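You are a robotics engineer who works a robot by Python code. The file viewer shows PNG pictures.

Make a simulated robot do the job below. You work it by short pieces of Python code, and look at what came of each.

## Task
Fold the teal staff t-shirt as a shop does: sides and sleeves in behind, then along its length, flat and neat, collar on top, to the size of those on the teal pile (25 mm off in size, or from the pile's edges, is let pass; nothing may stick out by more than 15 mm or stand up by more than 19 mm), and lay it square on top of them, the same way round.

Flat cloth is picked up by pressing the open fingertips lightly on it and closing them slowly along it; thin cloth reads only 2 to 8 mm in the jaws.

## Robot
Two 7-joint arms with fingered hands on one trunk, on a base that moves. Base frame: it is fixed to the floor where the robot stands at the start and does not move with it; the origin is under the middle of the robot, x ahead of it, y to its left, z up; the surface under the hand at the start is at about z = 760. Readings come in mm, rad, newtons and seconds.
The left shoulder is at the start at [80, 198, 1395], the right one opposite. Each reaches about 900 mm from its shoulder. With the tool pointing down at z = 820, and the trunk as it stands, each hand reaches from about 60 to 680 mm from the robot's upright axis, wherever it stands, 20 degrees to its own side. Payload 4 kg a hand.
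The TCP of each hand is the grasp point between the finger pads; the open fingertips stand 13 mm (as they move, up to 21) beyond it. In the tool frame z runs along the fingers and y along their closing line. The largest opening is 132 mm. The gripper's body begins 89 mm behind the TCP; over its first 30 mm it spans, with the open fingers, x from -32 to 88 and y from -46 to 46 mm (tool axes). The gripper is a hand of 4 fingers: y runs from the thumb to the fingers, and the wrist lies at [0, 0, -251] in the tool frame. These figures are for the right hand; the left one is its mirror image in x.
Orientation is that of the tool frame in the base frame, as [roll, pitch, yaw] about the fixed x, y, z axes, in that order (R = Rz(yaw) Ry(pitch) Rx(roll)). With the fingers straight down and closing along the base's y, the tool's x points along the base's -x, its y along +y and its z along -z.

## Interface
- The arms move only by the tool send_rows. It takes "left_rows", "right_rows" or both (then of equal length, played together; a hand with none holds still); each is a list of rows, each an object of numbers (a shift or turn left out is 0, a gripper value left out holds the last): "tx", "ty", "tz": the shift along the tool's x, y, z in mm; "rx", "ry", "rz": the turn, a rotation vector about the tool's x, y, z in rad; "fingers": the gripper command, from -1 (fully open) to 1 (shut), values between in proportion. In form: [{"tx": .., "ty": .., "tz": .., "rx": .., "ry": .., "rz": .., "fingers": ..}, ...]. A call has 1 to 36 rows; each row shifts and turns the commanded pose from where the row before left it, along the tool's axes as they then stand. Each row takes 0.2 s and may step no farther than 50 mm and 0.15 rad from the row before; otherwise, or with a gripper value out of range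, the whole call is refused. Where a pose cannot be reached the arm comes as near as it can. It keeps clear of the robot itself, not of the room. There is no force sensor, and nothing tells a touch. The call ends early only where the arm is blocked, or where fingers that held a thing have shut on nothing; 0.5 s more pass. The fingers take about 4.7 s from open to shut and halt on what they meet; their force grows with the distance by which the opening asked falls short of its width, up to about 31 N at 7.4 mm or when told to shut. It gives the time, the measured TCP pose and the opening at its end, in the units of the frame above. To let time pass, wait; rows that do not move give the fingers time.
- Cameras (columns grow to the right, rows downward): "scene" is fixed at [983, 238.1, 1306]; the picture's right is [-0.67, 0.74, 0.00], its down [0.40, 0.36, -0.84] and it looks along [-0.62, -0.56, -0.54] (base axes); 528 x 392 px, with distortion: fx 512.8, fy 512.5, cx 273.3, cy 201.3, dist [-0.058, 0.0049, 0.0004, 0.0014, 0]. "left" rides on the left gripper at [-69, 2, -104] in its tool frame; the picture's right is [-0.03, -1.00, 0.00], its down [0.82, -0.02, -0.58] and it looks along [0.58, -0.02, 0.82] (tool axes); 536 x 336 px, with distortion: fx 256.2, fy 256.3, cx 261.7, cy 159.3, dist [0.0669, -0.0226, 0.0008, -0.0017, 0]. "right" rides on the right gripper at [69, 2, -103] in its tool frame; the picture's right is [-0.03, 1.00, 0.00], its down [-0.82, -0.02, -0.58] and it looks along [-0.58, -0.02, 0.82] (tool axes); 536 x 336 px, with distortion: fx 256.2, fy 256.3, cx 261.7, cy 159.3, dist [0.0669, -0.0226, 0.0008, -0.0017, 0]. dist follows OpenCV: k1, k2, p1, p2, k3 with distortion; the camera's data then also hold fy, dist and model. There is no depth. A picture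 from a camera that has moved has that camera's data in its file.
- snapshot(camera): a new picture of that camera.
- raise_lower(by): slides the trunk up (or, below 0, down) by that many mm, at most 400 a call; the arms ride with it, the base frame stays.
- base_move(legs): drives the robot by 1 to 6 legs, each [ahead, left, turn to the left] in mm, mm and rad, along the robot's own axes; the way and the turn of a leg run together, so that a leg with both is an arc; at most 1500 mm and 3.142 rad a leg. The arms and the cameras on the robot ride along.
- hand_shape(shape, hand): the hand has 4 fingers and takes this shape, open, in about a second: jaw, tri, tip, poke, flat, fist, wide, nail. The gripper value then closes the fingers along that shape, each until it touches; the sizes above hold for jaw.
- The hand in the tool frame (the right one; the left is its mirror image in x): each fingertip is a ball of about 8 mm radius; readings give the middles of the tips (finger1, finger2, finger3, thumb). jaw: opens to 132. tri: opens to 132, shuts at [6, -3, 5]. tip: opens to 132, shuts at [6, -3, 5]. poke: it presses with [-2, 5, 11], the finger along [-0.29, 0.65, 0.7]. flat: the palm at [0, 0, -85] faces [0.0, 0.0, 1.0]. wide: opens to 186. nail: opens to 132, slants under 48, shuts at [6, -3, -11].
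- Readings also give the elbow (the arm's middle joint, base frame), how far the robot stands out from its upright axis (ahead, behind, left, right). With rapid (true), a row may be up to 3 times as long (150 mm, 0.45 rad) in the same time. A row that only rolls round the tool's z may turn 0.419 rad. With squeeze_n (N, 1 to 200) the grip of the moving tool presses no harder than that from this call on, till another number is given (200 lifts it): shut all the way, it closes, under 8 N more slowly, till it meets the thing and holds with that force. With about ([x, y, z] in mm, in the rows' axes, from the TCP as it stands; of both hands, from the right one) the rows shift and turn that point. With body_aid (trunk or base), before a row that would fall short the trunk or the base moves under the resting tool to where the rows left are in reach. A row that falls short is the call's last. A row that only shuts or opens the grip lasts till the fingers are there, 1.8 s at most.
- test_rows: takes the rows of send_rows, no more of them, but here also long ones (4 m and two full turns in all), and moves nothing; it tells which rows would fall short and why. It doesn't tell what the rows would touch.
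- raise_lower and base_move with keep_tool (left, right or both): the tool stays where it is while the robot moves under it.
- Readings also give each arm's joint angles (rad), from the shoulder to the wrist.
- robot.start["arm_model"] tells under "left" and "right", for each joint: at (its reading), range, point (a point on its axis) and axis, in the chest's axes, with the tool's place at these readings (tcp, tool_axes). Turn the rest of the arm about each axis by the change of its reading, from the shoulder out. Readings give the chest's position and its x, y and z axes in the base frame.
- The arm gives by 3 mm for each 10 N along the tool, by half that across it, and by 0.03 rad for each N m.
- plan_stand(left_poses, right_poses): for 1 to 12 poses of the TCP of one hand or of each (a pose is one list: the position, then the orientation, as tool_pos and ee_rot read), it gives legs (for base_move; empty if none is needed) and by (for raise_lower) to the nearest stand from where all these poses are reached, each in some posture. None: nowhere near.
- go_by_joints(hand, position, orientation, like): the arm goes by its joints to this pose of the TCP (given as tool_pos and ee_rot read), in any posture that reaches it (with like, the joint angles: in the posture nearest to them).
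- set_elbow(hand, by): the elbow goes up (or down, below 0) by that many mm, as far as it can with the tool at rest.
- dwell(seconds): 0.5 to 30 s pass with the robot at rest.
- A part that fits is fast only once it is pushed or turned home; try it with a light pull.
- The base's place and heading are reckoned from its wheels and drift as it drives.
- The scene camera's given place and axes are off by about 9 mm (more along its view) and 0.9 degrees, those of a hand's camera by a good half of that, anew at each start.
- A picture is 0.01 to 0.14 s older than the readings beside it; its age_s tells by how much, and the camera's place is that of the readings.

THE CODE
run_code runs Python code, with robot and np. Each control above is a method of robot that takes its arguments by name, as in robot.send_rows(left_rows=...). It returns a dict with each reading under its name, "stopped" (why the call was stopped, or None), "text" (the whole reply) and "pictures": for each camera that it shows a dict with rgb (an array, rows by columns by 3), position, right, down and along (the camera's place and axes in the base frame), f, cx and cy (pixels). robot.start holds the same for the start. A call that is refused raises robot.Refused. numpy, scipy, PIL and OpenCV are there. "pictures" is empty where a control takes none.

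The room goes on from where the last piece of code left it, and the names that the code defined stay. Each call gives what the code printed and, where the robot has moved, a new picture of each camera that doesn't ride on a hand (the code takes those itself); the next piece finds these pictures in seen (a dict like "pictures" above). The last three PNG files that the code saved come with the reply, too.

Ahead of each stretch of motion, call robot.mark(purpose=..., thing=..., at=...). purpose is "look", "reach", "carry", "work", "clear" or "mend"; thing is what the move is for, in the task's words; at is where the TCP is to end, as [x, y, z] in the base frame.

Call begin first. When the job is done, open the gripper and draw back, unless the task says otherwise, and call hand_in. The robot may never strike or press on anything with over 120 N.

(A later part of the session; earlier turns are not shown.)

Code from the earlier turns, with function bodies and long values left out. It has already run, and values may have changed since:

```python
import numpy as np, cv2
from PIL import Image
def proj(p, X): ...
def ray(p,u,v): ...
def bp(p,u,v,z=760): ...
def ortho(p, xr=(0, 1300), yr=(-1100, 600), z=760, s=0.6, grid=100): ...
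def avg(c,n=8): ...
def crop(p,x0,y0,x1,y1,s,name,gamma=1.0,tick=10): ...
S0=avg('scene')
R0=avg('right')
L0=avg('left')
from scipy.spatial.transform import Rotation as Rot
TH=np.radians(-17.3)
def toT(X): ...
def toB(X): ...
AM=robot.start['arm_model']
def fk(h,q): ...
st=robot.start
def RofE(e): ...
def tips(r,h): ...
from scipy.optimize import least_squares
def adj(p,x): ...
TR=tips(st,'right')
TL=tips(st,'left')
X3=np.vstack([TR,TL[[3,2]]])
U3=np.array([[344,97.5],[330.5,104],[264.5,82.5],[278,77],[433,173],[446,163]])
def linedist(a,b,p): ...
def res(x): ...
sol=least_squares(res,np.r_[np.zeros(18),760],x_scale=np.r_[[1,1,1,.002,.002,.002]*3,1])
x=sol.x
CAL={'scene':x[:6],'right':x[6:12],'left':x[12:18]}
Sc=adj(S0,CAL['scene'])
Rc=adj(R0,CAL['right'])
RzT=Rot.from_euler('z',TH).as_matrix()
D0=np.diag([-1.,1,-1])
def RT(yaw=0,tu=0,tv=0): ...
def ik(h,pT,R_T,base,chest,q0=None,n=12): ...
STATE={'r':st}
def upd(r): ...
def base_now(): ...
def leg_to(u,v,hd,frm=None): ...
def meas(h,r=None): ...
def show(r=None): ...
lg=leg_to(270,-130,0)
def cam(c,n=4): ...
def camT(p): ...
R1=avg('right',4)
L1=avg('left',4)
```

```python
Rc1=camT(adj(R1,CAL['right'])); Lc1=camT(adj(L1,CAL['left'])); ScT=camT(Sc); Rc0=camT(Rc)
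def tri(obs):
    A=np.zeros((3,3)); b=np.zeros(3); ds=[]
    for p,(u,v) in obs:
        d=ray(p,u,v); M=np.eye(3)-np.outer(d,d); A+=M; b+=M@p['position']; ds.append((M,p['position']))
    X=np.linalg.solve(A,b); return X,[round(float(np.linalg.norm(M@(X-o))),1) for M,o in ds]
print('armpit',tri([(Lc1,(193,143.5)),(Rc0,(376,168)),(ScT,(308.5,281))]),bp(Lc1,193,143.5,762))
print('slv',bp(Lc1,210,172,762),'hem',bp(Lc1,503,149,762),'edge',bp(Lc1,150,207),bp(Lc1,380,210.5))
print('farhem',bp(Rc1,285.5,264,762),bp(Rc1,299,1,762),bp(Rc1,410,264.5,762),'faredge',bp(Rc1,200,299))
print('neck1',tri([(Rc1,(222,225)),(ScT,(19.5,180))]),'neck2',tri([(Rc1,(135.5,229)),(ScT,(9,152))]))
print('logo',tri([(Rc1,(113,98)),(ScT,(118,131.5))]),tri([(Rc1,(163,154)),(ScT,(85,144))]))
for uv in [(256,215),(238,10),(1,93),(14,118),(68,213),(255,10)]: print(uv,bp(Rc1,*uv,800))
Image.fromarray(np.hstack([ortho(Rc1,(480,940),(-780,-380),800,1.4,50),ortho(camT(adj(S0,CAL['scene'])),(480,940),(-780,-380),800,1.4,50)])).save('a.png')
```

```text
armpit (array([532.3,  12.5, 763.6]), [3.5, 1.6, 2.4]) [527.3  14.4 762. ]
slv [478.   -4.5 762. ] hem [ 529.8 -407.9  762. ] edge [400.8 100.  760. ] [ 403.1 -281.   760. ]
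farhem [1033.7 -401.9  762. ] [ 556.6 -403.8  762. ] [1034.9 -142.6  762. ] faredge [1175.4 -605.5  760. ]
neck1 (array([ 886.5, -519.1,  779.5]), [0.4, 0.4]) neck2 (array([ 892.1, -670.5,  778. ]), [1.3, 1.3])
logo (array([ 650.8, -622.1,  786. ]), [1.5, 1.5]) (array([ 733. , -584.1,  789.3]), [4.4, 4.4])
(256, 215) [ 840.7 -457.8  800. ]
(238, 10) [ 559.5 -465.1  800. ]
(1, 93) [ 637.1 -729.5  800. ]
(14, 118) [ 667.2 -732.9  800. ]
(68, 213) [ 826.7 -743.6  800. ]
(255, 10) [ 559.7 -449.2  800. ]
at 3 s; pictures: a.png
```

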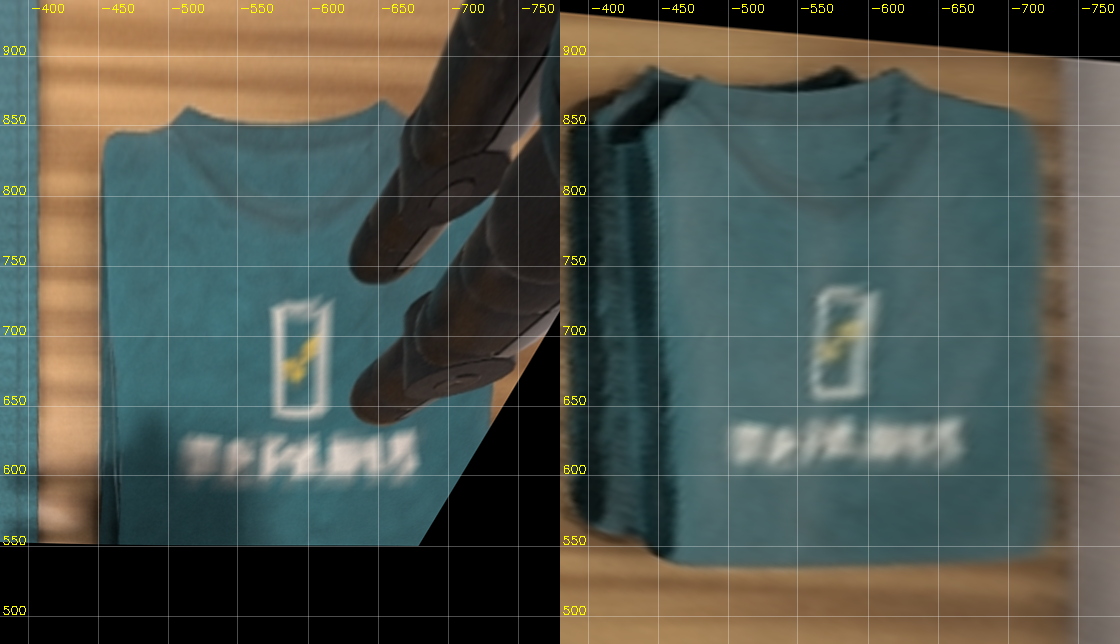

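```python
from scipy.spatial.transform import Slerp
CMD={}
def sync(hs=('left','right')):
    for h in hs:
        p,Rm=meas(h); w=CMD[h][2] if h in CMD else 132.
        CMD[h]=(p,Rm,w)
sync()
def g_of(w): return float(np.clip(1-2*w/132.,-1,1))
def mkrows(h,poses):
    p0,R0_,w0=CMD[h]; rows=[]
    for p,Rm,w in poses:
        t=R0_.T@(np.array(p,float)-p0); rv=Rot.from_matrix(R0_.T@Rm).as_rotvec()
        rows.append(dict(tx=float(t[0]),ty=float(t[1]),tz=float(t[2]),rx=float(rv[0]),ry=float(rv[1]),rz=float(rv[2]),fingers=g_of(w)))
        p0,R0_=np.array(p,float),Rm
    return rows
def seg(a,b,n,ease=False,wfast=False):
    s=np.arange(1,n+1)/n
    if ease: s=0.5*s+0.5*(3*s**2-2*s**3)
    sl=Slerp([0,1],Rot.from_matrix([a[1],b[1]]))
    return [(np.array(a[0],float)*(1-t)+np.array(b[0],float)*t,sl(min(t,1)).as_matrix(),b[2] if wfast else a[2]*(1-t)+b[2]*t) for t in s]
def go(L=None,R=None,test=False,quiet=False,**kw):
    a={}
    if L: a['left_rows']=mkrows('left',L)
    if R: a['right_rows']=mkrows('right',R)
    if test:
        r=robot.test_rows(**a); print(r['text']); return r
    r=upd(robot.send_rows(**a,**kw))
    if L: CMD['left']=(np.array(L[-1][0],float),L[-1][1],L[-1][2])
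    if R: CMD['right']=(np.array(R[-1][0],float),R[-1][1],R[-1][2])
    if not quiet:
        show()
        for h in CMD: print('   err',h,meas(h)[0]-CMD[h][0],np.degrees(Rot.from_matrix(meas(h)[1]@CMD[h][1].T).as_rotvec()))
    if r['stopped']: print('STOPPED',r['text'][:600])
    return r
def mark(p,t,at): robot.mark(purpose=p,thing=t,at=[float(a) for a in toB(at)])
def look(names=('left','right'),g=0.75,n=3):
    out={}
    for c in names:
        p=avg(c,n); out[c]=camT(adj(p,CAL[c])); crop(p,0,0,p['rgb'].shape[1],p['rgb'].shape[0],2,f'{c}.png',g,20)
    return out
Lp=seg(CMD['left'],((462,120,835),RT(90),56),14,True,True)
Rp=seg(CMD['right'],((570,-376,835),RT(-90),56),14,True,True)
go(Lp,Rp,test=True)
```

```text
left hand would fall short: row 12, 13, 14 (row 12: the arm would meet the robot's body; short by 18.0 mm and 0.087 rad; no clear posture reaches the last pose from here; it does with the base 71.0 mm ahead and 71.0 to the left; it does with the tool turned by [0.227, 0.122, 0.0] rad about the base axes; with body_aid the robot looks for a place from which the rows are in reach)
left fingertips at the last pose, as now bent (base frame): [[413.0, 15.0, 830.0], [402.0, -20.0, 830.0], [543.0, -64.0, 830.0], [554.0, -29.0, 830.0]]
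right fingertips at the last pose, as now bent (base frame): [[510.0, -535.0, 829.0], [499.0, -569.0, 829.0], [358.0, -525.0, 829.0], [368.0, -491.0, 829.0]]
at 3 s; pictures: scene
```

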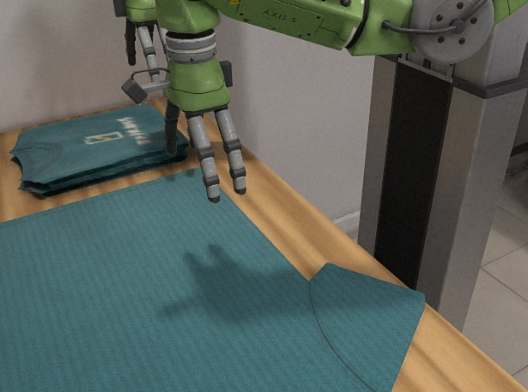

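```python
def test_shift(Ls,Rs,d):
    d=np.array(d,float)
    a={}
    if Ls: a['left_rows']=mkrows('left',[(np.array(p)-d,Rm,w) for p,Rm,w in Ls])
    if Rs: a['right_rows']=mkrows('right',[(np.array(p)-d,Rm,w) for p,Rm,w in Rs])
    t=robot.test_rows(**a)['text']; print(d,[l[:330] for l in t.split('\n') if 'fingertips' not in l])
Ls=[((462,120,835),RT(90),56),((462,120,775),RT(90),56),((520,120,880),RT(90),0),((640,120,930),RT(90,-15),0),((780,120,860),RT(90,-30),0),((830,120,790),RT(90,-40),0),((890,120,800),RT(90,-40),0)]
Rs=[((570,-376,835),RT(-90),56),((570,-376,775),RT(-90),56),((590,-376,820),RT(-90),0),((640,-376,850),RT(-90,-15),0),((690,-376,820),RT(-90,-30),0),((720,-376,790),RT(-90,-40),0),((780,-376,800),RT(-90,-40),0)]
for d in [(0,0,0),(0,40,0),(-40,0,0),(-30,30,0),(0,60,0),(0,0,30),(0,0,-60)]: test_shift(Ls,Rs,d)
```

```text
[0. 0. 0.] ["left hand would fall short: row 1, 2, 3, 4, 6, 7 (row 1: the arm would meet the robot's body; short by 48.0 mm and 0.244 rad; no clear posture reaches the last pose from here; it does with the base 300.0 mm ahead and 0.0 to the left; with body_aid the robot looks for a place from which the rows are in reach)", 'right hand would fall short: row 6, 7 (row 6: the arm is stretched; short by 15.0 mm and 0.07 rad; the last pose is in reach with the trunk moved by -200.0 mm; with body_aid the robot looks for a place from which the rows are in reach)']
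[ 0. 40.  0.] ['left hand would fall short: row 6, 7 (row 6: the arm is stretched; short by 84.0 mm and 0.175 rad; no clear posture reaches the last pose from here; it does with the base 300.0 mm ahead and 0.0 to the left; with body_aid the robot looks for a place from which the rows are in reach)', 'right hand would fall short: row 6, 7 (row 6: the arm is stretched; short by 18.0 mm and 0.07 rad; the last pose is in reach with the trunk moved by -200.0 mm; with body_aid the robot looks for a place from which the rows are in reach)']
[-40.   0.   0.] ["left hand would fall short: row 1, 2, 3, 4, 5, 6, 7 (row 1: the arm would meet the robot's body; short by 39.0 mm and 0.209 rad; no clear posture reaches the last pose from here; it does with the base 450.0 mm ahead and 0.0 to the left; with body_aid the robot looks for a place from which the rows are in reach)", 'right hand would fall short: row 6, 7 (row 6: the arm is stretched; short by 31.0 mm and 0.122 rad; no clear posture reaches the last pose from here; it does with the base 200.0 mm ahead and 0.0 to the left; with body_aid the robot looks for a place from which the rows are in reach)']
[-30.  30.   0.] ['left hand would fall short: row 5, 6, 7 (row 5: the arm is stretched; short by 17.0 mm and 0.035 rad; no clear posture reaches the last pose from here; it does with the base 300.0 mm ahead and 0.0 to the left; with body_aid the robot looks for a place from which the rows are in reach)', 'right hand would fall short: row 6, 7 (row 6: the arm is stretched; short by 29.0 mm and 0.122 rad; the last pose is in reach with the trunk moved by -300.0 mm; with body_aid the robot looks for a place from which the rows are in reach)']
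[ 0. 60.  0.] ['left hand would fall short: row 6, 7 (row 6: the arm is stretched; short by 84.0 mm and 0.175 rad; no clear posture reaches the last pose from here; it does with the base 300.0 mm ahead and 0.0 to the left; with body_aid the robot looks for a place from which the rows are in reach)', 'right hand would fall short: row 6, 7 (row 6: the arm is stretched; short by 19.0 mm and 0.07 rad; the last pose is in reach with the trunk moved by -200.0 mm; with body_aid the robot looks for a place from which the rows are in reach)']
[ 0.  0. 30.] ["left hand would fall short: row 1, 2, 3, 4, 5, 6, 7 (row 1: the arm would meet the robot's body; short by 50.0 mm and 0.244 rad; no clear posture reaches the last pose from here; it does with the base 200.0 mm ahead and 0.0 to the left and the trunk moved by -150.0; with body_aid the robot looks for a place from which the rows a", 'right hand would fall short: row 6, 7 (row 6: the arm is stretched; short by 26.0 mm and 0.105 rad; the last pose is in reach with the trunk moved by -200.0 mm; with body_aid the robot looks for a place from which the rows are in reach)']
[  0.   0. -60.] ["left hand would fall short: row 1, 2, 3, 4, 6, 7 (row 1: the arm would meet the robot's body; short by 45.0 mm and 0.244 rad; no clear posture reaches the last pose from here; it does with the base 300.0 mm ahead and 0.0 to the left; with body_aid the robot looks for a place from which the rows are in reach)", 'right hand would fall short: row 7 (row 7: the arm is stretched; short by 52.0 mm and 0.0 rad; the last pose is in reach with the trunk moved by -100.0 mm; with body_aid the robot looks for a place from which the rows are in reach)']
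at 3 s; pictures: scene
```

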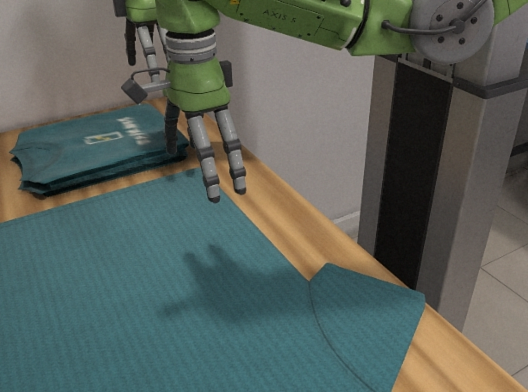

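```python
for d in [(0,45,-60),(0,45,-100),(0,45,-140)]: test_shift(Ls[:4],Rs[:4],d)
print()
Ls2=[((700,120,930),RT(90,-15),0)]+Ls[4:]+[((1000,120,850),RT(90),56),((1100,120,775),RT(90),56),((900,120,930),RT(90,15),0),((730,120,790),RT(90,35),0),((680,120,800),RT(90,35),0)]
Rs2=[((700,-376,850),RT(-90,-15),0)]+Rs[4:]+[((900,-376,850),RT(-90),56),((1000,-376,775),RT(-90),56),((920,-376,850),RT(-90,15),0),((840,-376,790),RT(-90,35),0),((790,-376,800),RT(-90,35),0)]
for d in [(150,45,-60),(150,45,-100),(150,45,-140),(190,45,-140),(190,45,-200),(220,45,-100)]: test_shift(Ls2,Rs2,d)
```

```text
[  0.  45. -60.] ['every row is in reach']
[   0.   45. -100.] ['left hand would fall short: row 4 (row 4: joint 3, 6 at its end (1 is at the shoulder); short by 53.0 mm and 0.105 rad; no clear posture reaches the last pose from here; it does with the base -71.0 mm ahead and 71.0 to the left; it does with the tool turned by [-0.07, -0.244, 0.0] rad about the base axes; with body_aid the robot']
[   0.   45. -140.] ['left hand would fall short: row 4 (row 4: joint 2, 6 at its end (1 is at the shoulder); short by 129.0 mm and 0.262 rad; no clear posture reaches the last pose from here; it does with the base -141.0 mm ahead and 141.0 to the left; it does with the tool turned by [-0.157, -0.506, 0.0] rad about the base axes; with body_aid the r', "right hand would fall short: row 1 (row 1: the arm would meet the robot's body; short by 2.0 mm and 0.105 rad; another posture of the arm reaches the last pose; with body_aid the robot looks for a place from which the rows are in reach)"]

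[150.  45. -60.] ['left hand would fall short: row 1, 2, 4, 6, 9 (row 1: joint 2, 3, 6 at its end (1 is at the shoulder); short by 6.0 mm and 0.052 rad; another posture of the arm reaches the last pose; with body_aid the robot looks for a place from which the rows are in reach)', 'right hand would fall short: row 8, 9 (row 8: joint 5 at its end (1 is at the shoulder); short by 35.0 mm and 0.122 rad; the last pose is in reach with the trunk moved by -150.0 mm; with body_aid the robot looks for a place from which the rows are in reach)']
[ 150.   45. -100.] ['left hand would fall short: row 1, 2, 3, 6 (row 1: joint 3, 6 at its end (1 is at the shoulder); short by 71.0 mm and 0.576 rad; another posture of the arm reaches the last pose; with body_aid the robot looks for a place from which the rows are in reach)', "right hand would fall short: row 1, 2, 3, 4, 8, 9 (row 1: the arm would meet the robot's body; short by 39.0 mm and 1.047 rad; the last pose is in reach with the trunk moved by -100.0 mm; with body_aid the robot looks for a place from which the rows are in reach)"]
[ 150.   45. -140.] ['left hand would fall short: row 1, 2, 3, 4 (row 1: joint 3, 6 at its end (1 is at the shoulder); short by 109.0 mm and 0.803 rad; another posture of the arm reaches the last pose; with body_aid the robot looks for a place from which the rows are in reach)', "right hand would fall short: row 1, 2, 3, 4, 8, 9 (row 1: the arm would meet the robot's body; short by 44.0 mm and 1.344 rad; the last pose is in reach with the trunk moved by -50.0 mm; with body_aid the robot looks for a place from which the rows are in reach)"]
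[ 190.   45. -140.] ['left hand would fall short: row 1, 2, 3, 4, 5, 9 (row 1: joint 3, 6 at its end (1 is at the shoulder); short by 118.0 mm and 0.803 rad; the last pose is in reach with the trunk moved by -600.0 mm; with body_aid the robot looks for a place from which the rows are in reach)', "right hand would fall short: row 1, 2, 3, 4, 5, 8, 9 (row 1: the arm would meet the robot's body; short by 78.0 mm and 1.414 rad; the last pose is in reach with the trunk moved by -150.0 mm; with body_aid the robot looks for a place from which the rows are in reach)"]
[ 190.   45. -200.] ['left hand would fall short: row 1, 2, 3, 4, 5, 9 (row 1: joint 3, 6 at its end (1 is at the shoulder); short by 169.0 mm and 0.995 rad; the last pose is in reach with the trunk moved by -550.0 mm; with body_aid the robot looks for a place from which the rows are in reach)', "right hand would fall short: row 1, 2, 3, 4, 5, 9 (row 1: the arm would meet the robot's body; short by 105.0 mm and 1.501 rad; the last pose is in reach with the trunk moved by -50.0 mm; with body_aid the robot looks for a place from which the rows are in reach)"]
[ 220.   45. -100.] ['left hand would fall short: row 1, 2, 3, 9 (row 1: joint 2, 6 at its end (1 is at the shoulder); short by 92.0 mm and 0.611 rad; another posture of the arm reaches the last pose; with body_aid the robot looks for a place from which the rows are in reach)', "right hand would fall short: row 1, 2, 3, 4, 5, 8, 9 (row 1: the arm would meet the robot's body; short by 101.0 mm and 1.309 rad; the last pose is in reach with the trunk moved by -200.0 mm; with body_aid the robot looks for a place from which the rows are in reach)"]
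at 3 s; pictures: scene
```

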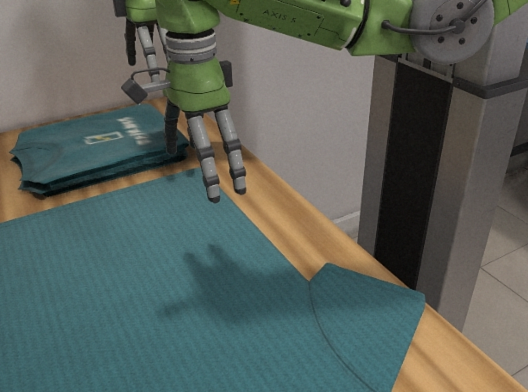

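```python
mark('reach','near sleeve and hem corner of the teal t-shirt',(462,120,835))
upd(robot.base_move(legs=[leg_to(267,-80,0)])); sync()
Lp=seg(CMD['left'],((462,120,835),RT(90),56),14,True,True)
Rp=seg(CMD['right'],((570,-376,835),RT(-90),56),14,True,True)
t=go(Lp,Rp,test=True)
if 'every row' in t['text']:
    go(Lp,Rp); V2=look()
```

```text
every row is in reach
left fingertips at the last pose, as now bent (base frame): [[410.0, 14.0, 831.0], [400.0, -20.0, 831.0], [541.0, -64.0, 831.0], [552.0, -30.0, 831.0]]
right fingertips at the last pose, as now bent (base frame): [[507.0, -535.0, 830.0], [496.0, -570.0, 830.0], [355.0, -526.0, 829.0], [366.0, -492.0, 830.0]]
t 7.7 stopped None base [262.6 -80.   -0.1] chest 1388.0
  left [461.8 116.9 835.8] z [  -0.    0. -100.] y [-100.    0.    0.] w 55.1 tips [[-17.9, 35.4, 4.6], [17.8, 35.9, 5.4], [17.7, -35.6, 5.6], [-18.6, -35.8, 4.8]] q [-0.003, -1.096, 0.67, 1.93, 2.567, 1.822, -0.571]
  right [ 569.5 -379.4  834.4] z [   0.    0. -100.] y [100.   0.   0.] w 55.4 tips [[18.4, 36.3, 4.9], [-17.9, 35.5, 5.4], [-18.3, -36.1, 4.5], [17.7, -35.7, 4.7]] q [0.428, -0.501, 0.405, 1.836, 2.389, 2.164, 1.958]
   err left [-0.2 -3.1  0.8] [ 0.1  0.2 -0.2]
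   err right [-0.5 -3.4 -0.6] [ 0.2 -0.   0.1]
at 8 s; pictures: scene, left.png, right.png
```

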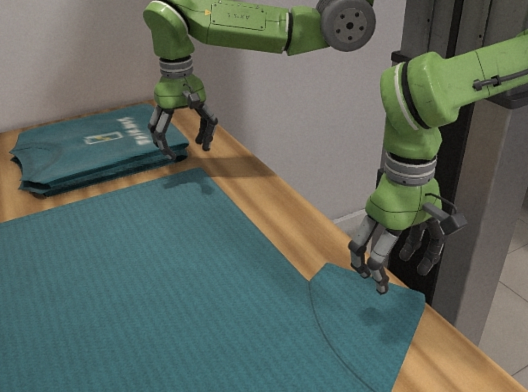

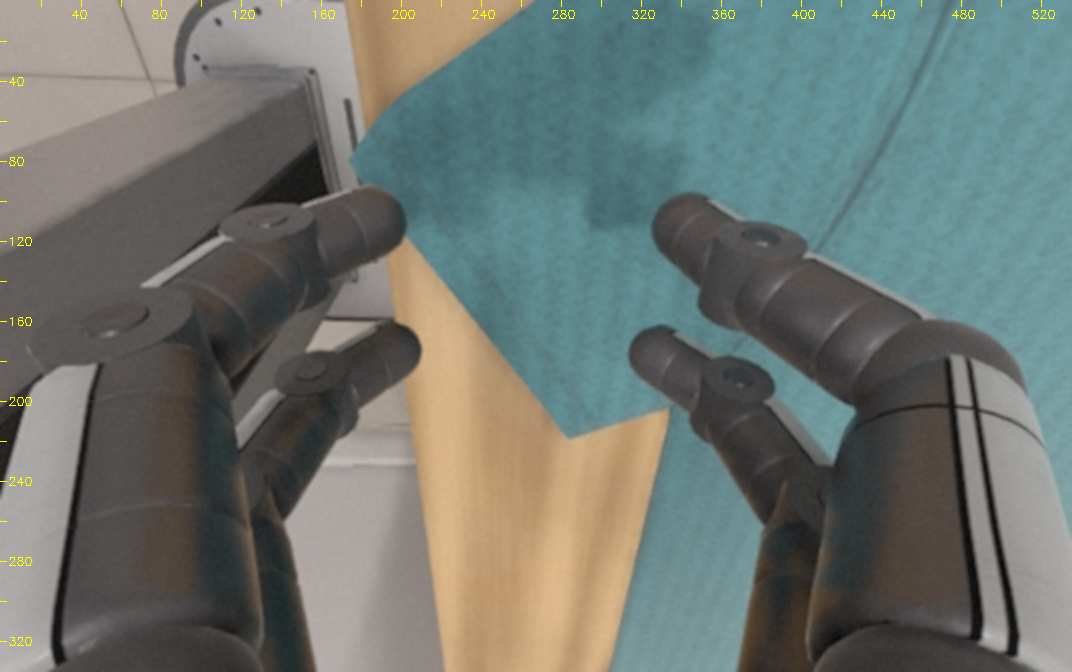

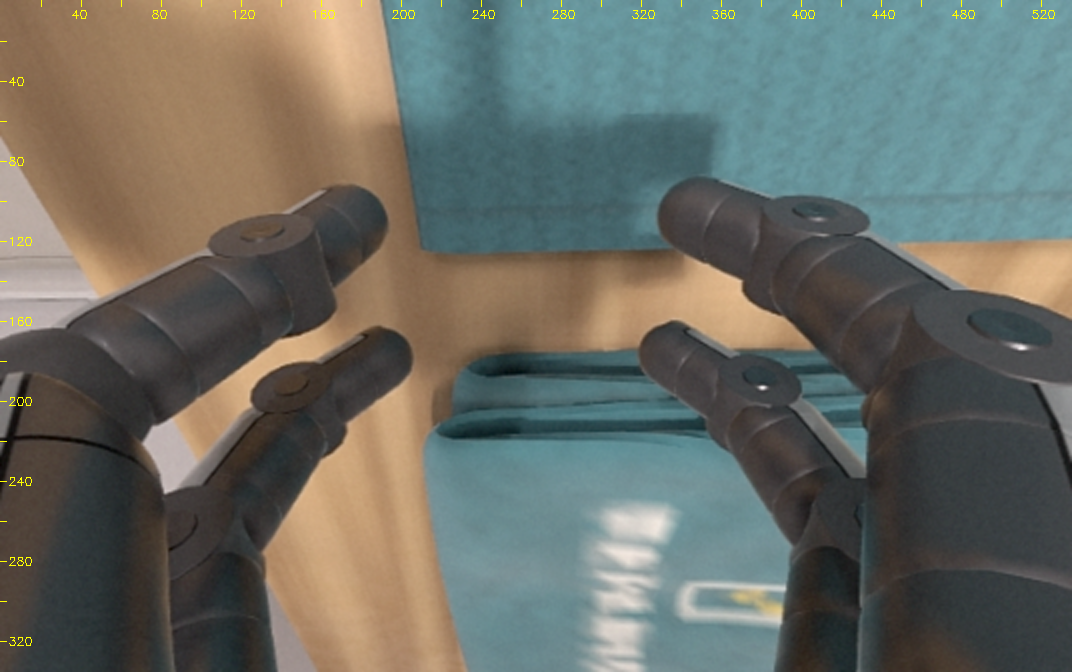

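```python
def raw(p): return camT(p)
views={'S':('scene',raw(S0),None),'R0':('right',raw(R0),None),'L0':('left',raw(L0),None),'R1':('right',raw(R1),0),'L1':('left',raw(L1),0),
       'R2':('right',raw(avg('right',1)),1),'L2':('left',raw(avg('left',1)),1)}
Sraw=avg('scene',6)
pts={'armpit':[('S',308.5,281),('R0',376,168),('L1',193,143.5),('L2',333,203)],
 'slv':[('S',326,262),('R0',381,141),('L1',210,172),('L2',284,218.5)],
 'hem':[('S',200,167),('L1',503,149),('R2',210,125)],
 'farhem':[('R1',285.5,264)],'farpit':[('R0',276,316)]}
lines={'side':('armpit','hem',[('R0',101,102.5),('R2',191,1),('L2',304,335),('L1',420,147.5)]),
 'hemline':('hem','farhem',[('S',0,222),('R0',90,170),('R1',299,1),('R2',535,119)]),
 'farside':('farpit','farhem',[('R0',122,298),('R1',410,264.5)])}
edge=[('R0',140,1),('R0',420,87),('S',181,93),('S',345,232),('S',425,303),('L0',327,16),('L0',535,93),('L1',150,207),('L1',380,210.5),('L2',174,1),('L2',222,335),('R2',1,69),('R2',158,335)]
names=list(pts); init={'armpit':(532,13),'slv':(482,-6),'hem':(533,-406),'farhem':(1035,-403),'farpit':(1035,12)}
crop(Sraw,330,220,460,310,7,'a.png',0.6); crop(Sraw,135,105,235,175,8,'b.png',0.6)
for h in ('left','right'): print(np.array(proj(Sc,tips(STATE['r'],h))).T)
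def shiftcam(p,d):
    q=dict(p); Rz=Rot.from_euler('z',d[2]).as_matrix(); c=np.array([265,-100,0.])
    q['position']=Rz@(p['position']-c)+c+[d[0],d[1],0]
    for k in ('right','down','along'): q[k]=Rz@p[k]
    return q
def unpack(x):
    cal={'scene':x[:6],'right':x[6:12],'left':x[12:18]}; z=x[18]; dr=x[19:25].reshape(2,3)
    C={k:(adj(p,cal[c]) if i is None else shiftcam(adj(p,cal[c]),dr[i])) for k,(c,p,i) in views.items()}
    Pn={n:np.r_[x[27+2*i:29+2*i],z+1.5] for i,n in enumerate(names)}
    return cal,z,dr,C,Pn
def res(x):
    cal,z,dr,C,Pn=unpack(x)
    o=list(((np.array(proj(C['S'],toT(X3))).T-U3)/1.2).ravel())
    for n in names:
        for k,u,v in pts[n]: o+=list((np.array(proj(C[k],Pn[n]))-[u,v])/(1.8 if n=='slv' else 1.0))
    for a,b,ob in lines.values():
        for k,u,v in ob: o.append(linedist(Pn[a],Pn[b],bp(C[k],u,v,z+1.5))/1.5)
    for k,u,v in edge: o.append(linedist(np.array([x[25],-800,0]),np.array([x[26],300,0]),bp(C[k],u,v,z))/(5 if k=='S' else 2.5))
    o+=list(x[:3]/8)+list(x[3:6]/0.012)+list(x[6:9]/3)+list(x[9:12]/0.006)+list(x[12:15]/3)+list(x[15:18]/0.006)+[(z-760)/5]
    o+=list(dr[0]/[4,4,.005])+list((dr[1]-dr[0])/[2,2,.003])
    return np.array(o)
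x0=np.r_[CAL['scene'],CAL['right'],CAL['left'],760,np.zeros(6),402,402,np.ravel([init[n] for n in names])]
sol=least_squares(res,x0,x_scale='jac'); cal,z,dr,C,Pn=unpack(sol.x)
np.set_printoptions(precision=3); print(cal,z,dr,sol.x[25:27]); np.set_printoptions(precision=1); print(Pn); print(sol.fun)
print('sd z',np.sqrt(np.linalg.inv(sol.jac.T@sol.jac)[18,18]))
```

```text
[[422.9 268. ]
 [405.7 254.4]
 [366.4 271.3]
 [383.3 286.3]]
[[173.8 155.6]
 [167.8 148.5]
 [200.6 139.8]
 [207.5 146.7]]
{'scene': array([-11.483,   0.407,  16.384,  -0.009,  -0.016,  -0.001]), 'right': array([ 0.089,  2.127,  6.336, -0.003, -0.001, -0.003]), 'left': array([-1.201,  0.333,  1.04 , -0.   , -0.005,  0.002])} 762.6558292024637 [[ 1.665 -1.513  0.001]
 [ 3.462 -0.79   0.003]] [412.736 408.085]
{'armpit': array([532.6,  13.1, 764.2]), 'slv': array([486.8,  -7.3, 764.2]), 'hem': array([ 536.1, -403.6,  764.2]), 'farhem': array([1035.9, -401.4,  764.2]), 'farpit': array([1033.9,   13. ,  764.2])}
[-0.1  0.2  0.  -0.1 -0.2  0.4 -0.2  0.9 -0.  -0.4 -0.6  0.2  0.3 -0.5  0.1 -0.3 -0.1  0.4  0.8  0.2 -0.1  0.8 -0.5 -0.6  0.5 -0.7 -0.3 -0.8  0.3 -0.3 -0.4
 -0.1  0.6  0.4 -0.5  0.6 -0.1  0.4  0.2  0.5  0.4  0.1  0.1 -0.5  0.3 -0.8  0.2  0.2  1.   1.1 -0.3  0.2 -0.6  0.3 -0.3  0.  -0.4 -1.1  0.1  0.1 -0.4 -1.4
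  0.1  2.  -0.7 -1.3 -0.1  0.   0.7  2.1 -0.5 -0.1 -0.5 -0.4  0.1  0.3 -0.  -0.8  0.3  0.5  0.4 -0.4  0.1  0.9  0.4  0.7]
sd z 1.649717972195241
at 8 s; pictures: a.png, b.png
```

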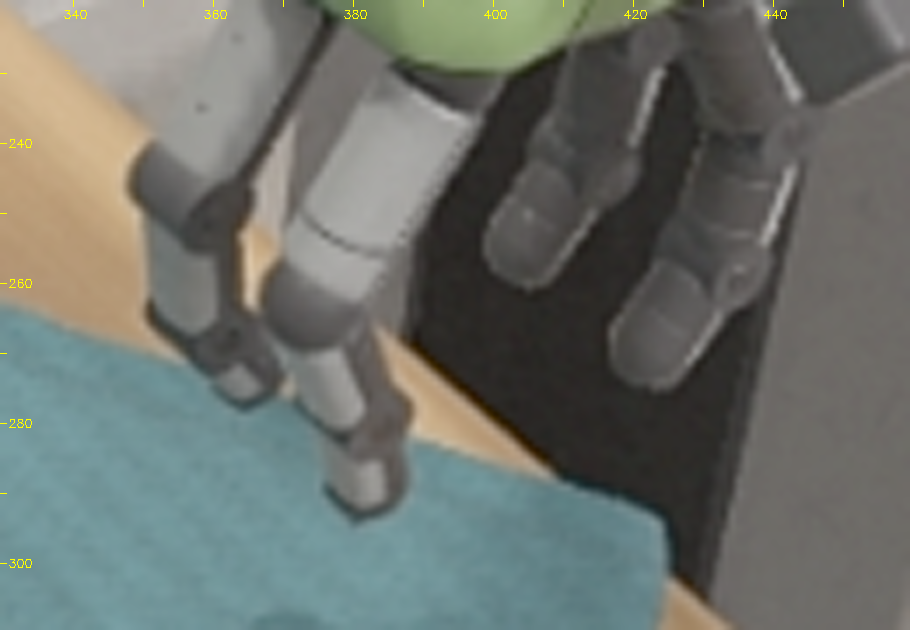

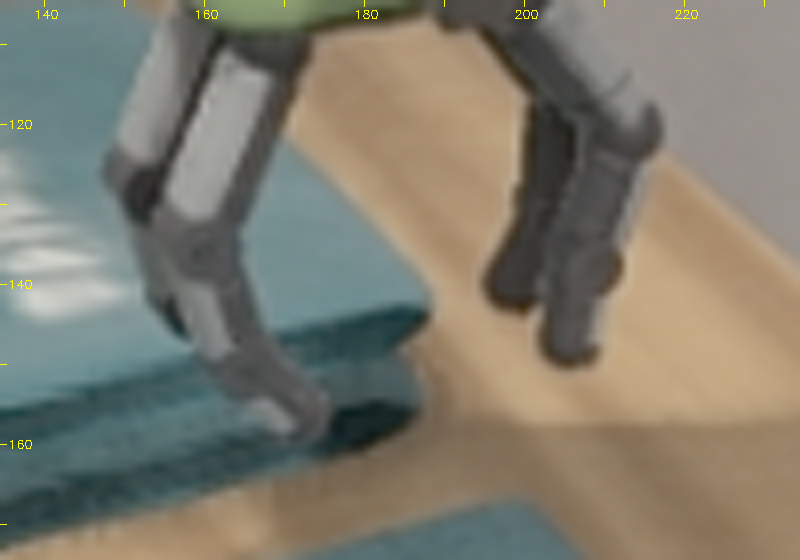

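```python
CAL=cal; ScT=camT(adj(S0,CAL['scene']))
l2=adj(views['L2'][1],CAL['left']); r2=adj(views['R2'][1],CAL['right'])
print('tip',bp(l2,174,80,760),bp(l2,197,50,763),bp(l2,265,1,763),'cuff',bp(l2,202,120,763),bp(l2,284,218.5,763),'pit',bp(l2,333,203,763),'edge',bp(l2,185,80,762))
print('hem',bp(r2,210,125,763),bp(r2,191,1,763))
sync()
mark('reach','near sleeve and hem corner of the teal t-shirt',(460,118,776))
go(seg(CMD['left'],((459,118,779),RT(90),56),4,True),seg(CMD['right'],((572,-373,779),RT(-90),56),4,True))
V=look()
```

```text
tip [399.1 124.7 760. ] [418.2 145.2 763. ] [460.9 172.3 763. ] cuff [415.4  96.1 763. ] [484.4 -10.4 763. ] pit [529.1  12.2 763. ] edge [407.2 125.6 762. ]
hem [ 531.1 -403.8  763. ] [ 531.8 -326.9  763. ]
t 9.2 stopped None base [262.6 -80.   -0.1] chest 1391.8
  left [459.4 118.2 778.6] z [   0.   -0. -100.] y [-100.   -1.   -0.] w 55.1 tips [[-17.9, 35.4, 4.6], [17.8, 35.9, 5.4], [17.7, -35.6, 5.6], [-18.6, -35.8, 4.8]] q [0.016, -0.956, 0.499, 1.819, 2.658, 1.625, -0.496]
  right [ 572.  -372.6  779. ] z [   0.    0. -100.] y [100.   0.   0.] w 55.4 tips [[18.4, 36.3, 4.9], [-17.9, 35.5, 5.4], [-18.3, -36.1, 4.5], [17.7, -35.7, 4.7]] q [0.398, -0.452, 0.325, 1.688, 2.536, 1.899, 2.131]
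   err left [ 0.4  0.2 -0.4] [-0.1 -0.2  0.4]
   err right [-0.   0.4  0. ] [ 0.2 -0.   0.1]
at 9 s; pictures: scene, left.png, right.png
```

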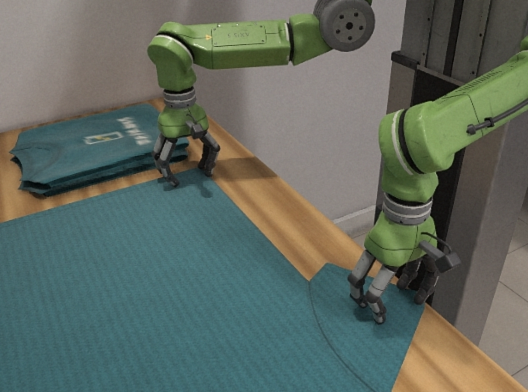

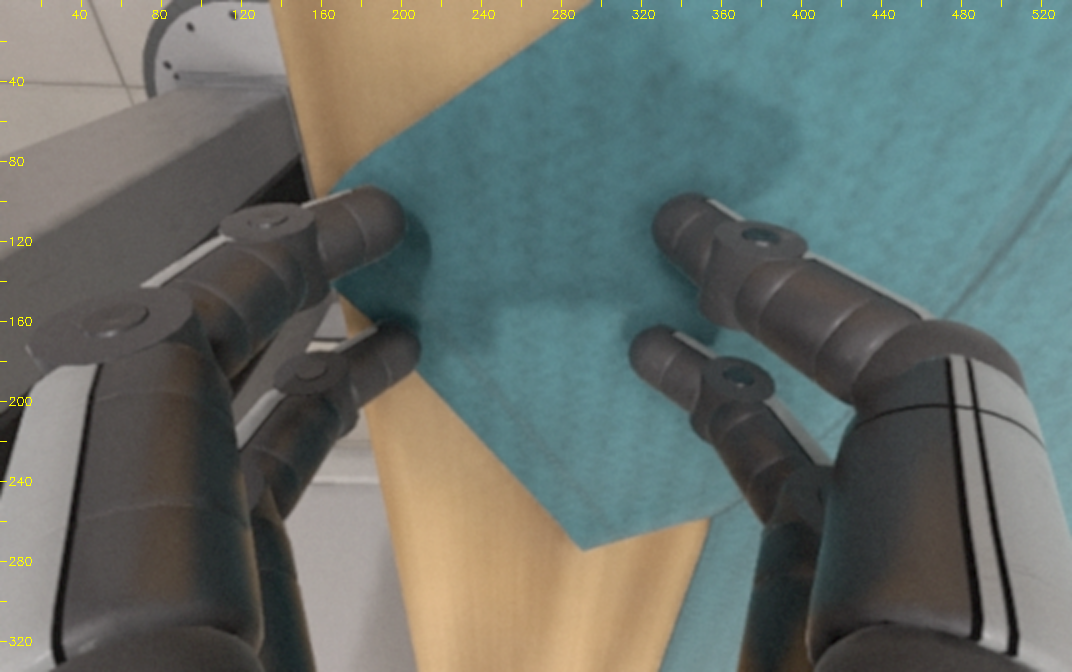

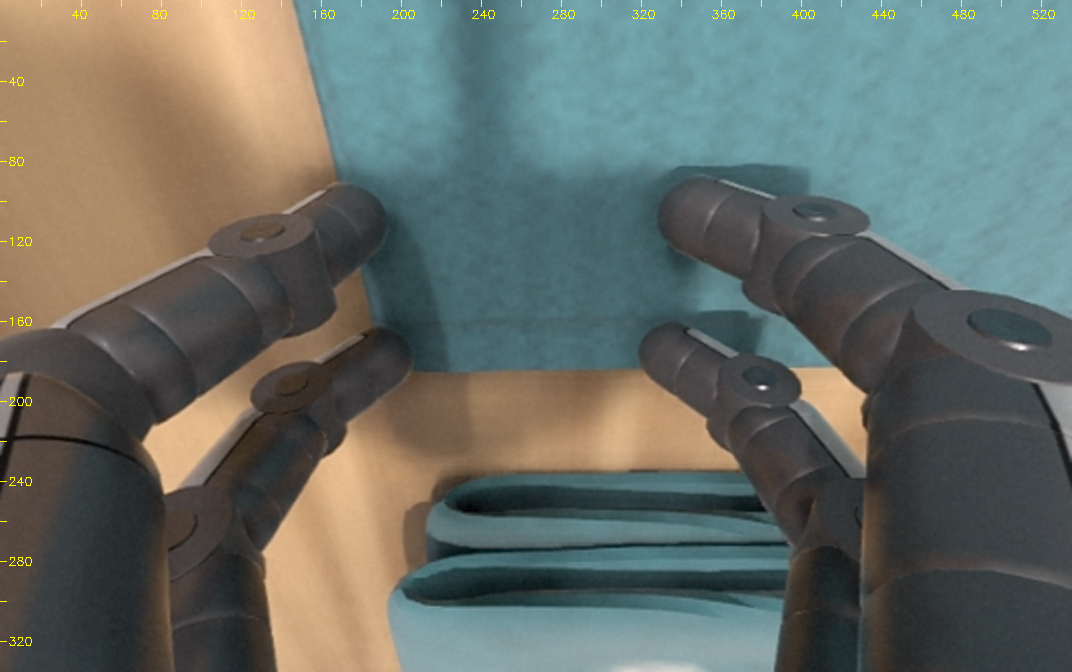

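```python
go(seg(CMD['left'],((459,118,773),RT(90),56),2),seg(CMD['right'],((572,-373,773),RT(-90),56),2))
```

```text
t 10.0 stopped None base [262.5 -80.1  -0.1] chest 1392.1
  left [459.7 118.1 776.1] z [   0.   -0. -100.] y [-100.   -0.   -0.] w 55.4 tips [[-17.9, 35.4, 4.6], [17.8, 35.9, 5.4], [18.4, -35.2, 4.1], [-18.6, -35.8, 4.8]] q [0.016, -0.946, 0.496, 1.808, 2.66, 1.62, -0.494]
  right [ 572.3 -372.9  775.5] z [   1.    0. -100.] y [100.   0.   1.] w 55.8 tips [[18.4, 36.3, 4.9], [-17.9, 35.5, 5.4], [-18.3, -36.1, 4.5], [17.7, -35.7, 4.7]] q [0.398, -0.447, 0.314, 1.679, 2.546, 1.873, 2.143]
   err left [0.7 0.1 3.1] [-0.2 -0.2  0.3]
   err right [0.3 0.1 2.5] [ 0.  -0.3  0.1]
at 10 s; pictures: scene
```

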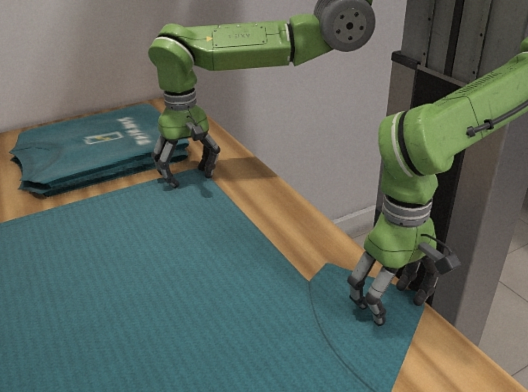

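```python
mark('reach','near sleeve and hem corner of the teal t-shirt',(484,118,774))
go(seg(CMD['left'],((475,118,774),RT(90),24),7),seg(CMD['right'],((588,-373,773.5),RT(-90),24),7))
V=look()
```

```text
t 12.0 stopped None base [262.6 -80.   -0.1] chest 1391.7
  left [475.5 118.7 774. ] z [   0.   -0. -100.] y [-100.   -0.   -0.] w 17.3 tips [[-16.9, 6.8, 1.4], [18.5, 9.3, 1.9], [17.8, -7.4, 0.6], [-18.4, -10.8, 2.3]] q [0.019, -0.906, 0.506, 1.777, 2.649, 1.644, -0.506]
  right [ 588.3 -372.3  773.5] z [  -0.    0. -100.] y [100.   0.  -0.] w 17.3 tips [[18.9, 8.2, 2.7], [-18.3, 9.0, 2.0], [-17.8, -9.2, 1.7], [19.0, -11.3, 3.9]] q [0.372, -0.4, 0.314, 1.639, 2.541, 1.887, 2.162]
   err left [0.5 0.7 0. ] [-0.1 -0.2  0.3]
   err right [0.3 0.7 0. ] [0.2 0.  0.1]
at 12 s; pictures: scene, left.png, right.png
```

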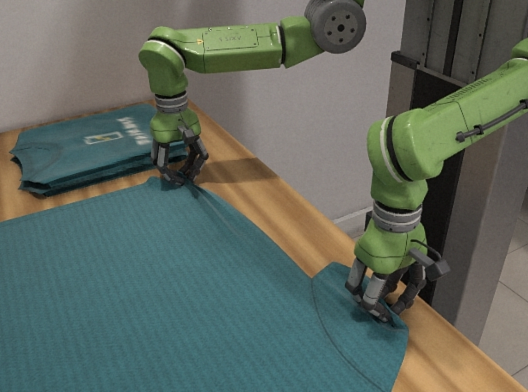

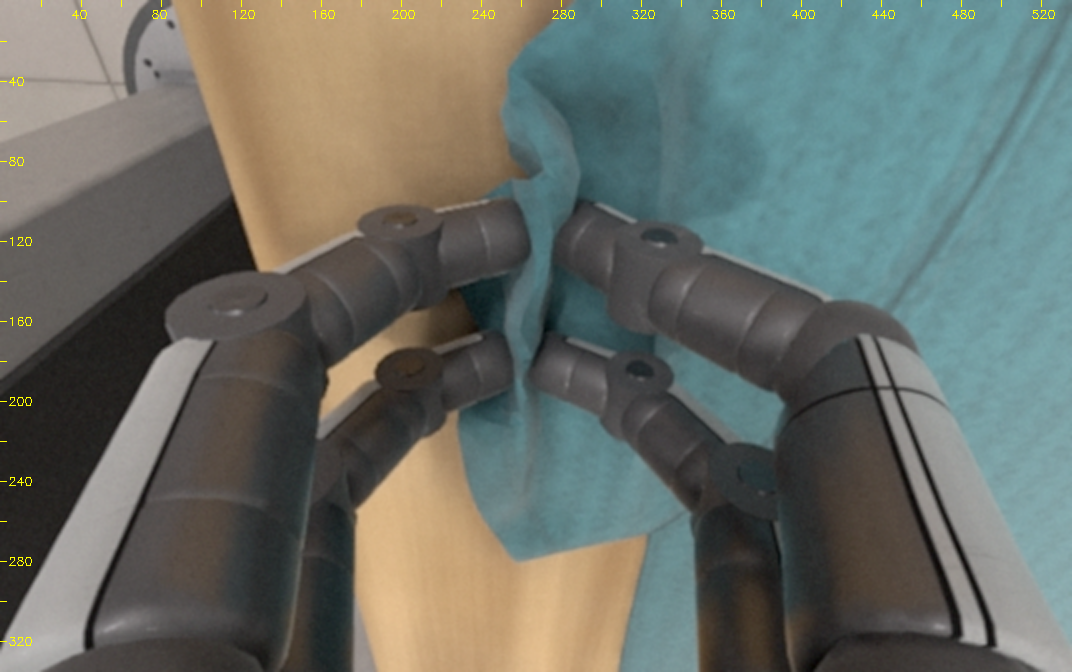

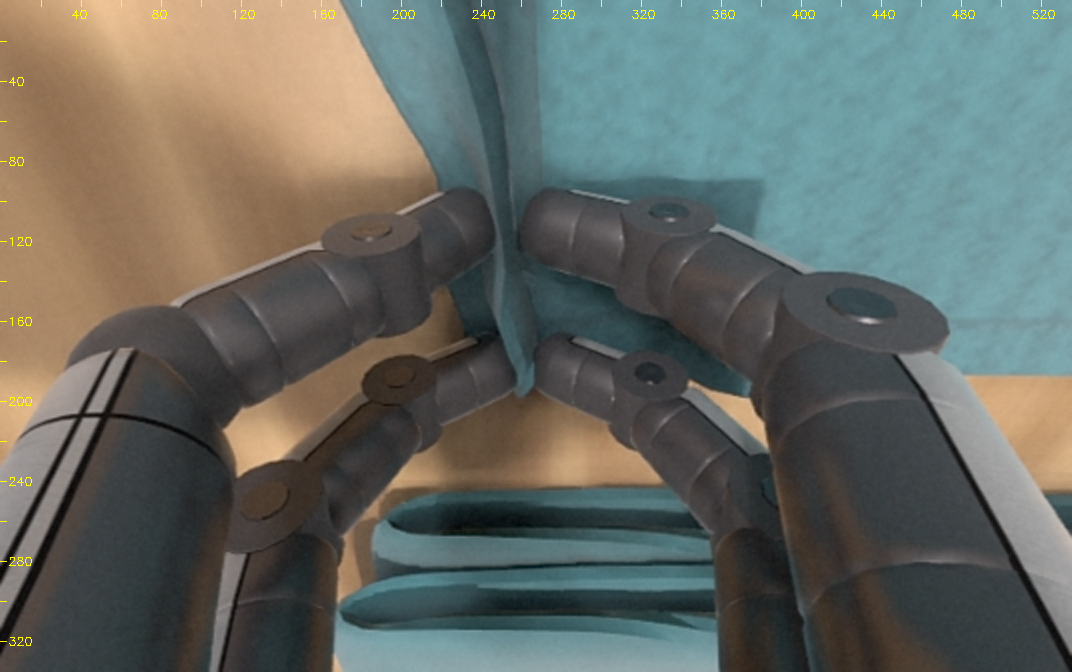

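```python
mark('work','fold the near side and sleeve in',(490,118,820))
Lp=seg(CMD['left'],((477,118,774),RT(90),0),4)+[((477,118,774),RT(90),0)]*2; Rp=seg(CMD['right'],((590,-373,773.5),RT(-90),0),4)+[((590,-373,773.5),RT(-90),0)]*2
Lp+=seg(Lp[-1],((486,118,830),RT(90),0),4); Rp+=seg(Rp[-1],((592,-375,815),RT(-90),0),4)
go(Lp,Rp); V=look()
```

```text
t 14.8 stopped None base [262.6 -80.   -0.1] chest 1391.4
  left [485.6 118.4 829.5] z [   0.   -0. -100.] y [-100.   -0.   -0.] w 8.8 tips [[-18.6, 7.2, 2.8], [17.9, 7.7, 2.4], [18.4, -7.9, 3.4], [-17.8, -8.1, 2.4]] q [0.014, -0.953, 0.572, 1.925, 2.548, 1.871, -0.602]
  right [ 591.6 -374.1  815.3] z [  -0.    0. -100.] y [100.   0.  -0.] w 8.8 tips [[18.7, 6.0, 3.0], [-18.9, 6.5, 3.2], [-17.9, -7.8, 2.5], [19.2, -10.4, 3.2]] q [0.374, -0.454, 0.421, 1.707, 2.449, 2.061, 2.068]
   err left [-0.4  0.4 -0.5] [-0.1 -0.2  0.3]
   err right [-0.4  0.9  0.3] [0.2 0.  0.1]
at 15 s; pictures: scene, left.png, right.png
```

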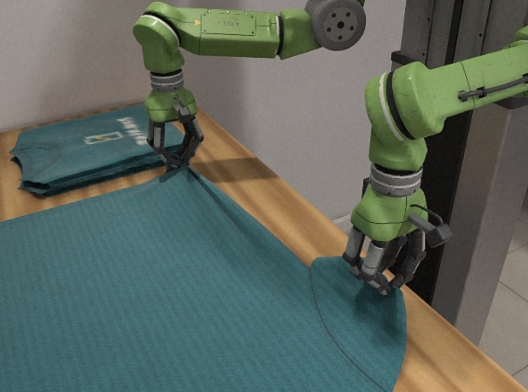

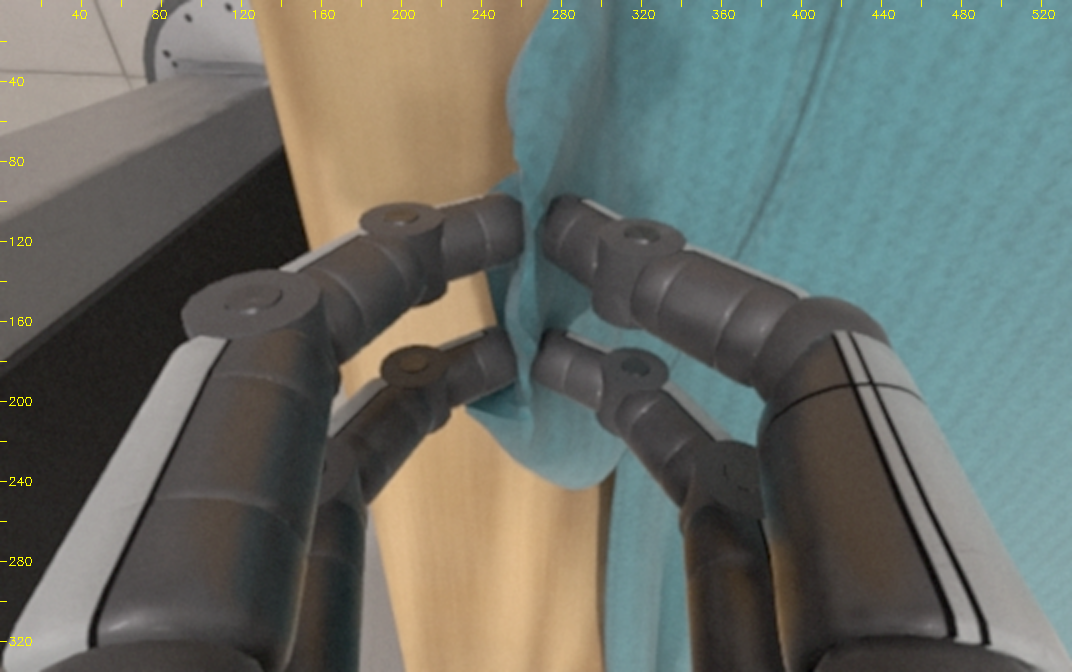

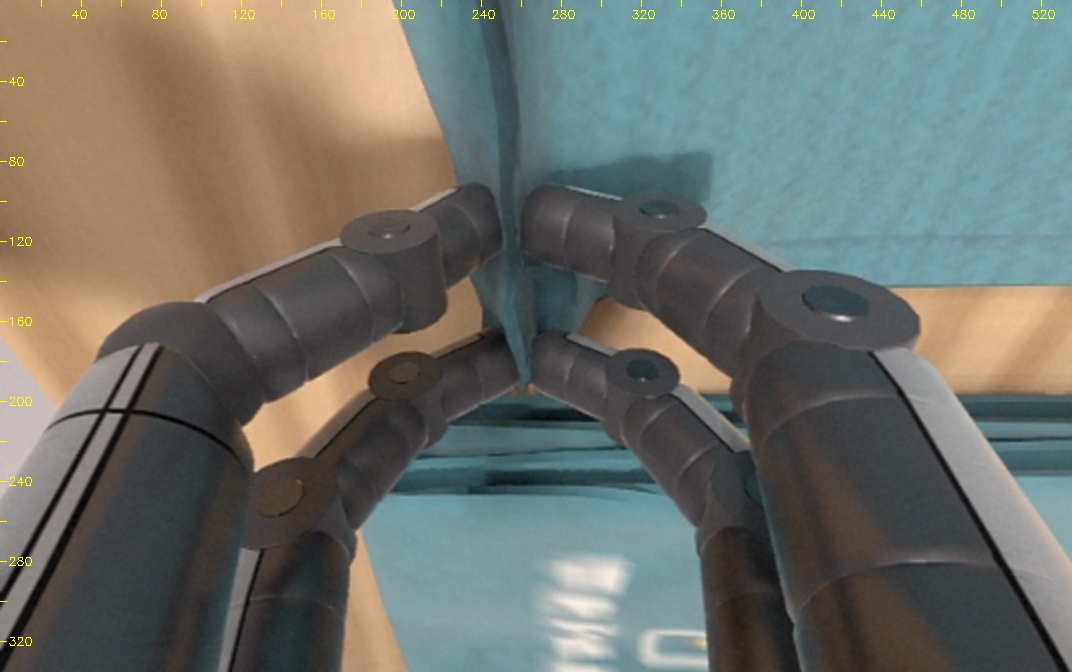

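```python
from scipy.interpolate import PchipInterpolator, CubicSpline
def curve(h,keys,n,start=None):
    "keys: list of (t, pos, R, w), t in (0,1]"
    s=start or CMD[h]; ts=[0]+[k[0] for k in keys]
    Pp=PchipInterpolator(ts,np.array([s[0]]+[k[1] for k in keys],float)); sl=Slerp(ts,Rot.from_matrix([s[1]]+[k[2] for k in keys])); ws=[s[2]]+[k[3] for k in keys]
    return [(Pp(t),sl(t).as_matrix(),float(np.interp(t,ts,ws))) for t in np.linspace(0,1,n+1)[1:]]
def arcs(tl,tr):
    Lp=curve('left',[(.25,(555,118,885),RT(90),0),(.5,(645,118,905),RT(90,tl*.3),0),(.75,(738,118,868),RT(90,tl*.7),0),(1,(795,118,795),RT(90,tl),0)],16)
    Rp=curve('right',[(.25,(612,-375,822),RT(-90),0),(.5,(642,-375,824),RT(-90,tr*.3),0),(.75,(670,-375,813),RT(-90,tr*.7),0),(1,(686,-375,795),RT(-90,tr),0)],16)
    return Lp,Rp
for tl in (-10,-20,-30):
    for d in [(0,0,0),(0,0,-60),(0,0,-120)]:
        print(tl,end=' '); test_shift(*arcs(tl,-35),d)
```

```text
-10 [0. 0. 0.] ['every row is in reach']
-10 [  0.   0. -60.] ['every row is in reach']
-10 [   0.    0. -120.] ['every row is in reach']
-20 [0. 0. 0.] ['every row is in reach']
-20 [  0.   0. -60.] ['every row is in reach']
-20 [   0.    0. -120.] ['every row is in reach']
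-30 [0. 0. 0.] ['left hand would fall short: row 15, 16 (row 15: the arm is stretched; short by 8.0 mm and 0.017 rad; the last pose is in reach with the trunk moved by -100.0 mm; with body_aid the robot looks for a place from which the rows are in reach)']
-30 [  0.   0. -60.] ['left hand would fall short: row 16 (row 16: the arm is stretched; short by 9.0 mm and 0.017 rad; the last pose is in reach with the trunk moved by -150.0 mm; with body_aid the robot looks for a place from which the rows are in reach)']
-30 [   0.    0. -120.] ['left hand would fall short: row 8, 9, 10 (row 8: joint 3, 6 at its end (1 is at the shoulder); short by 22.0 mm and 0.035 rad; another posture of the arm reaches the last pose; with body_aid the robot looks for a place from which the rows are in reach)']
at 15 s; pictures: scene
```

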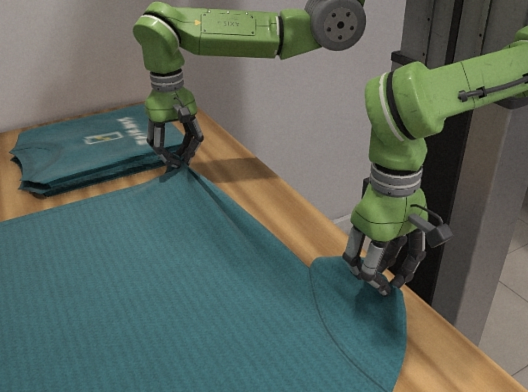

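```python
Lp,Rp=arcs(-22,-35)
mark('work','fold the near side and sleeve in',(795,118,795))
go(Lp[:12],Rp[:12]); V=look(('left','right','scene'))
```

```text
t 18.3 stopped None base [262.5 -80.1  -0.1] chest 1391.5
  left [737.7 119.  868.7] z [-26.  -0. -97.] y [-97.  -0.  26.] w 9.2 tips [[-18.6, 7.2, 2.8], [17.9, 7.7, 2.4], [18.5, -6.8, 3.1], [-19.4, -7.8, 2.0]] q [0.007, 0.042, 0.712, 0.888, 2.196, 2.45, -0.949]
  right [ 669.7 -375.1  813.4] z [-41.  -0. -91.] y [ 91.  -0. -41.] w 8.8 tips [[18.7, 6.0, 3.0], [-18.9, 6.5, 3.2], [-17.9, -7.8, 2.5], [18.5, -10.4, 3.9]] q [0.222, 0.115, 0.408, 0.988, 2.068, 2.489, 1.932]
   err left [-0.3  1.   0.7] [-0.1 -0.4  0.2]
   err right [-0.3 -0.1  0.4] [-0.2 -0.2 -0.2]
at 19 s; pictures: scene, left.png, right.png, scene.png
```

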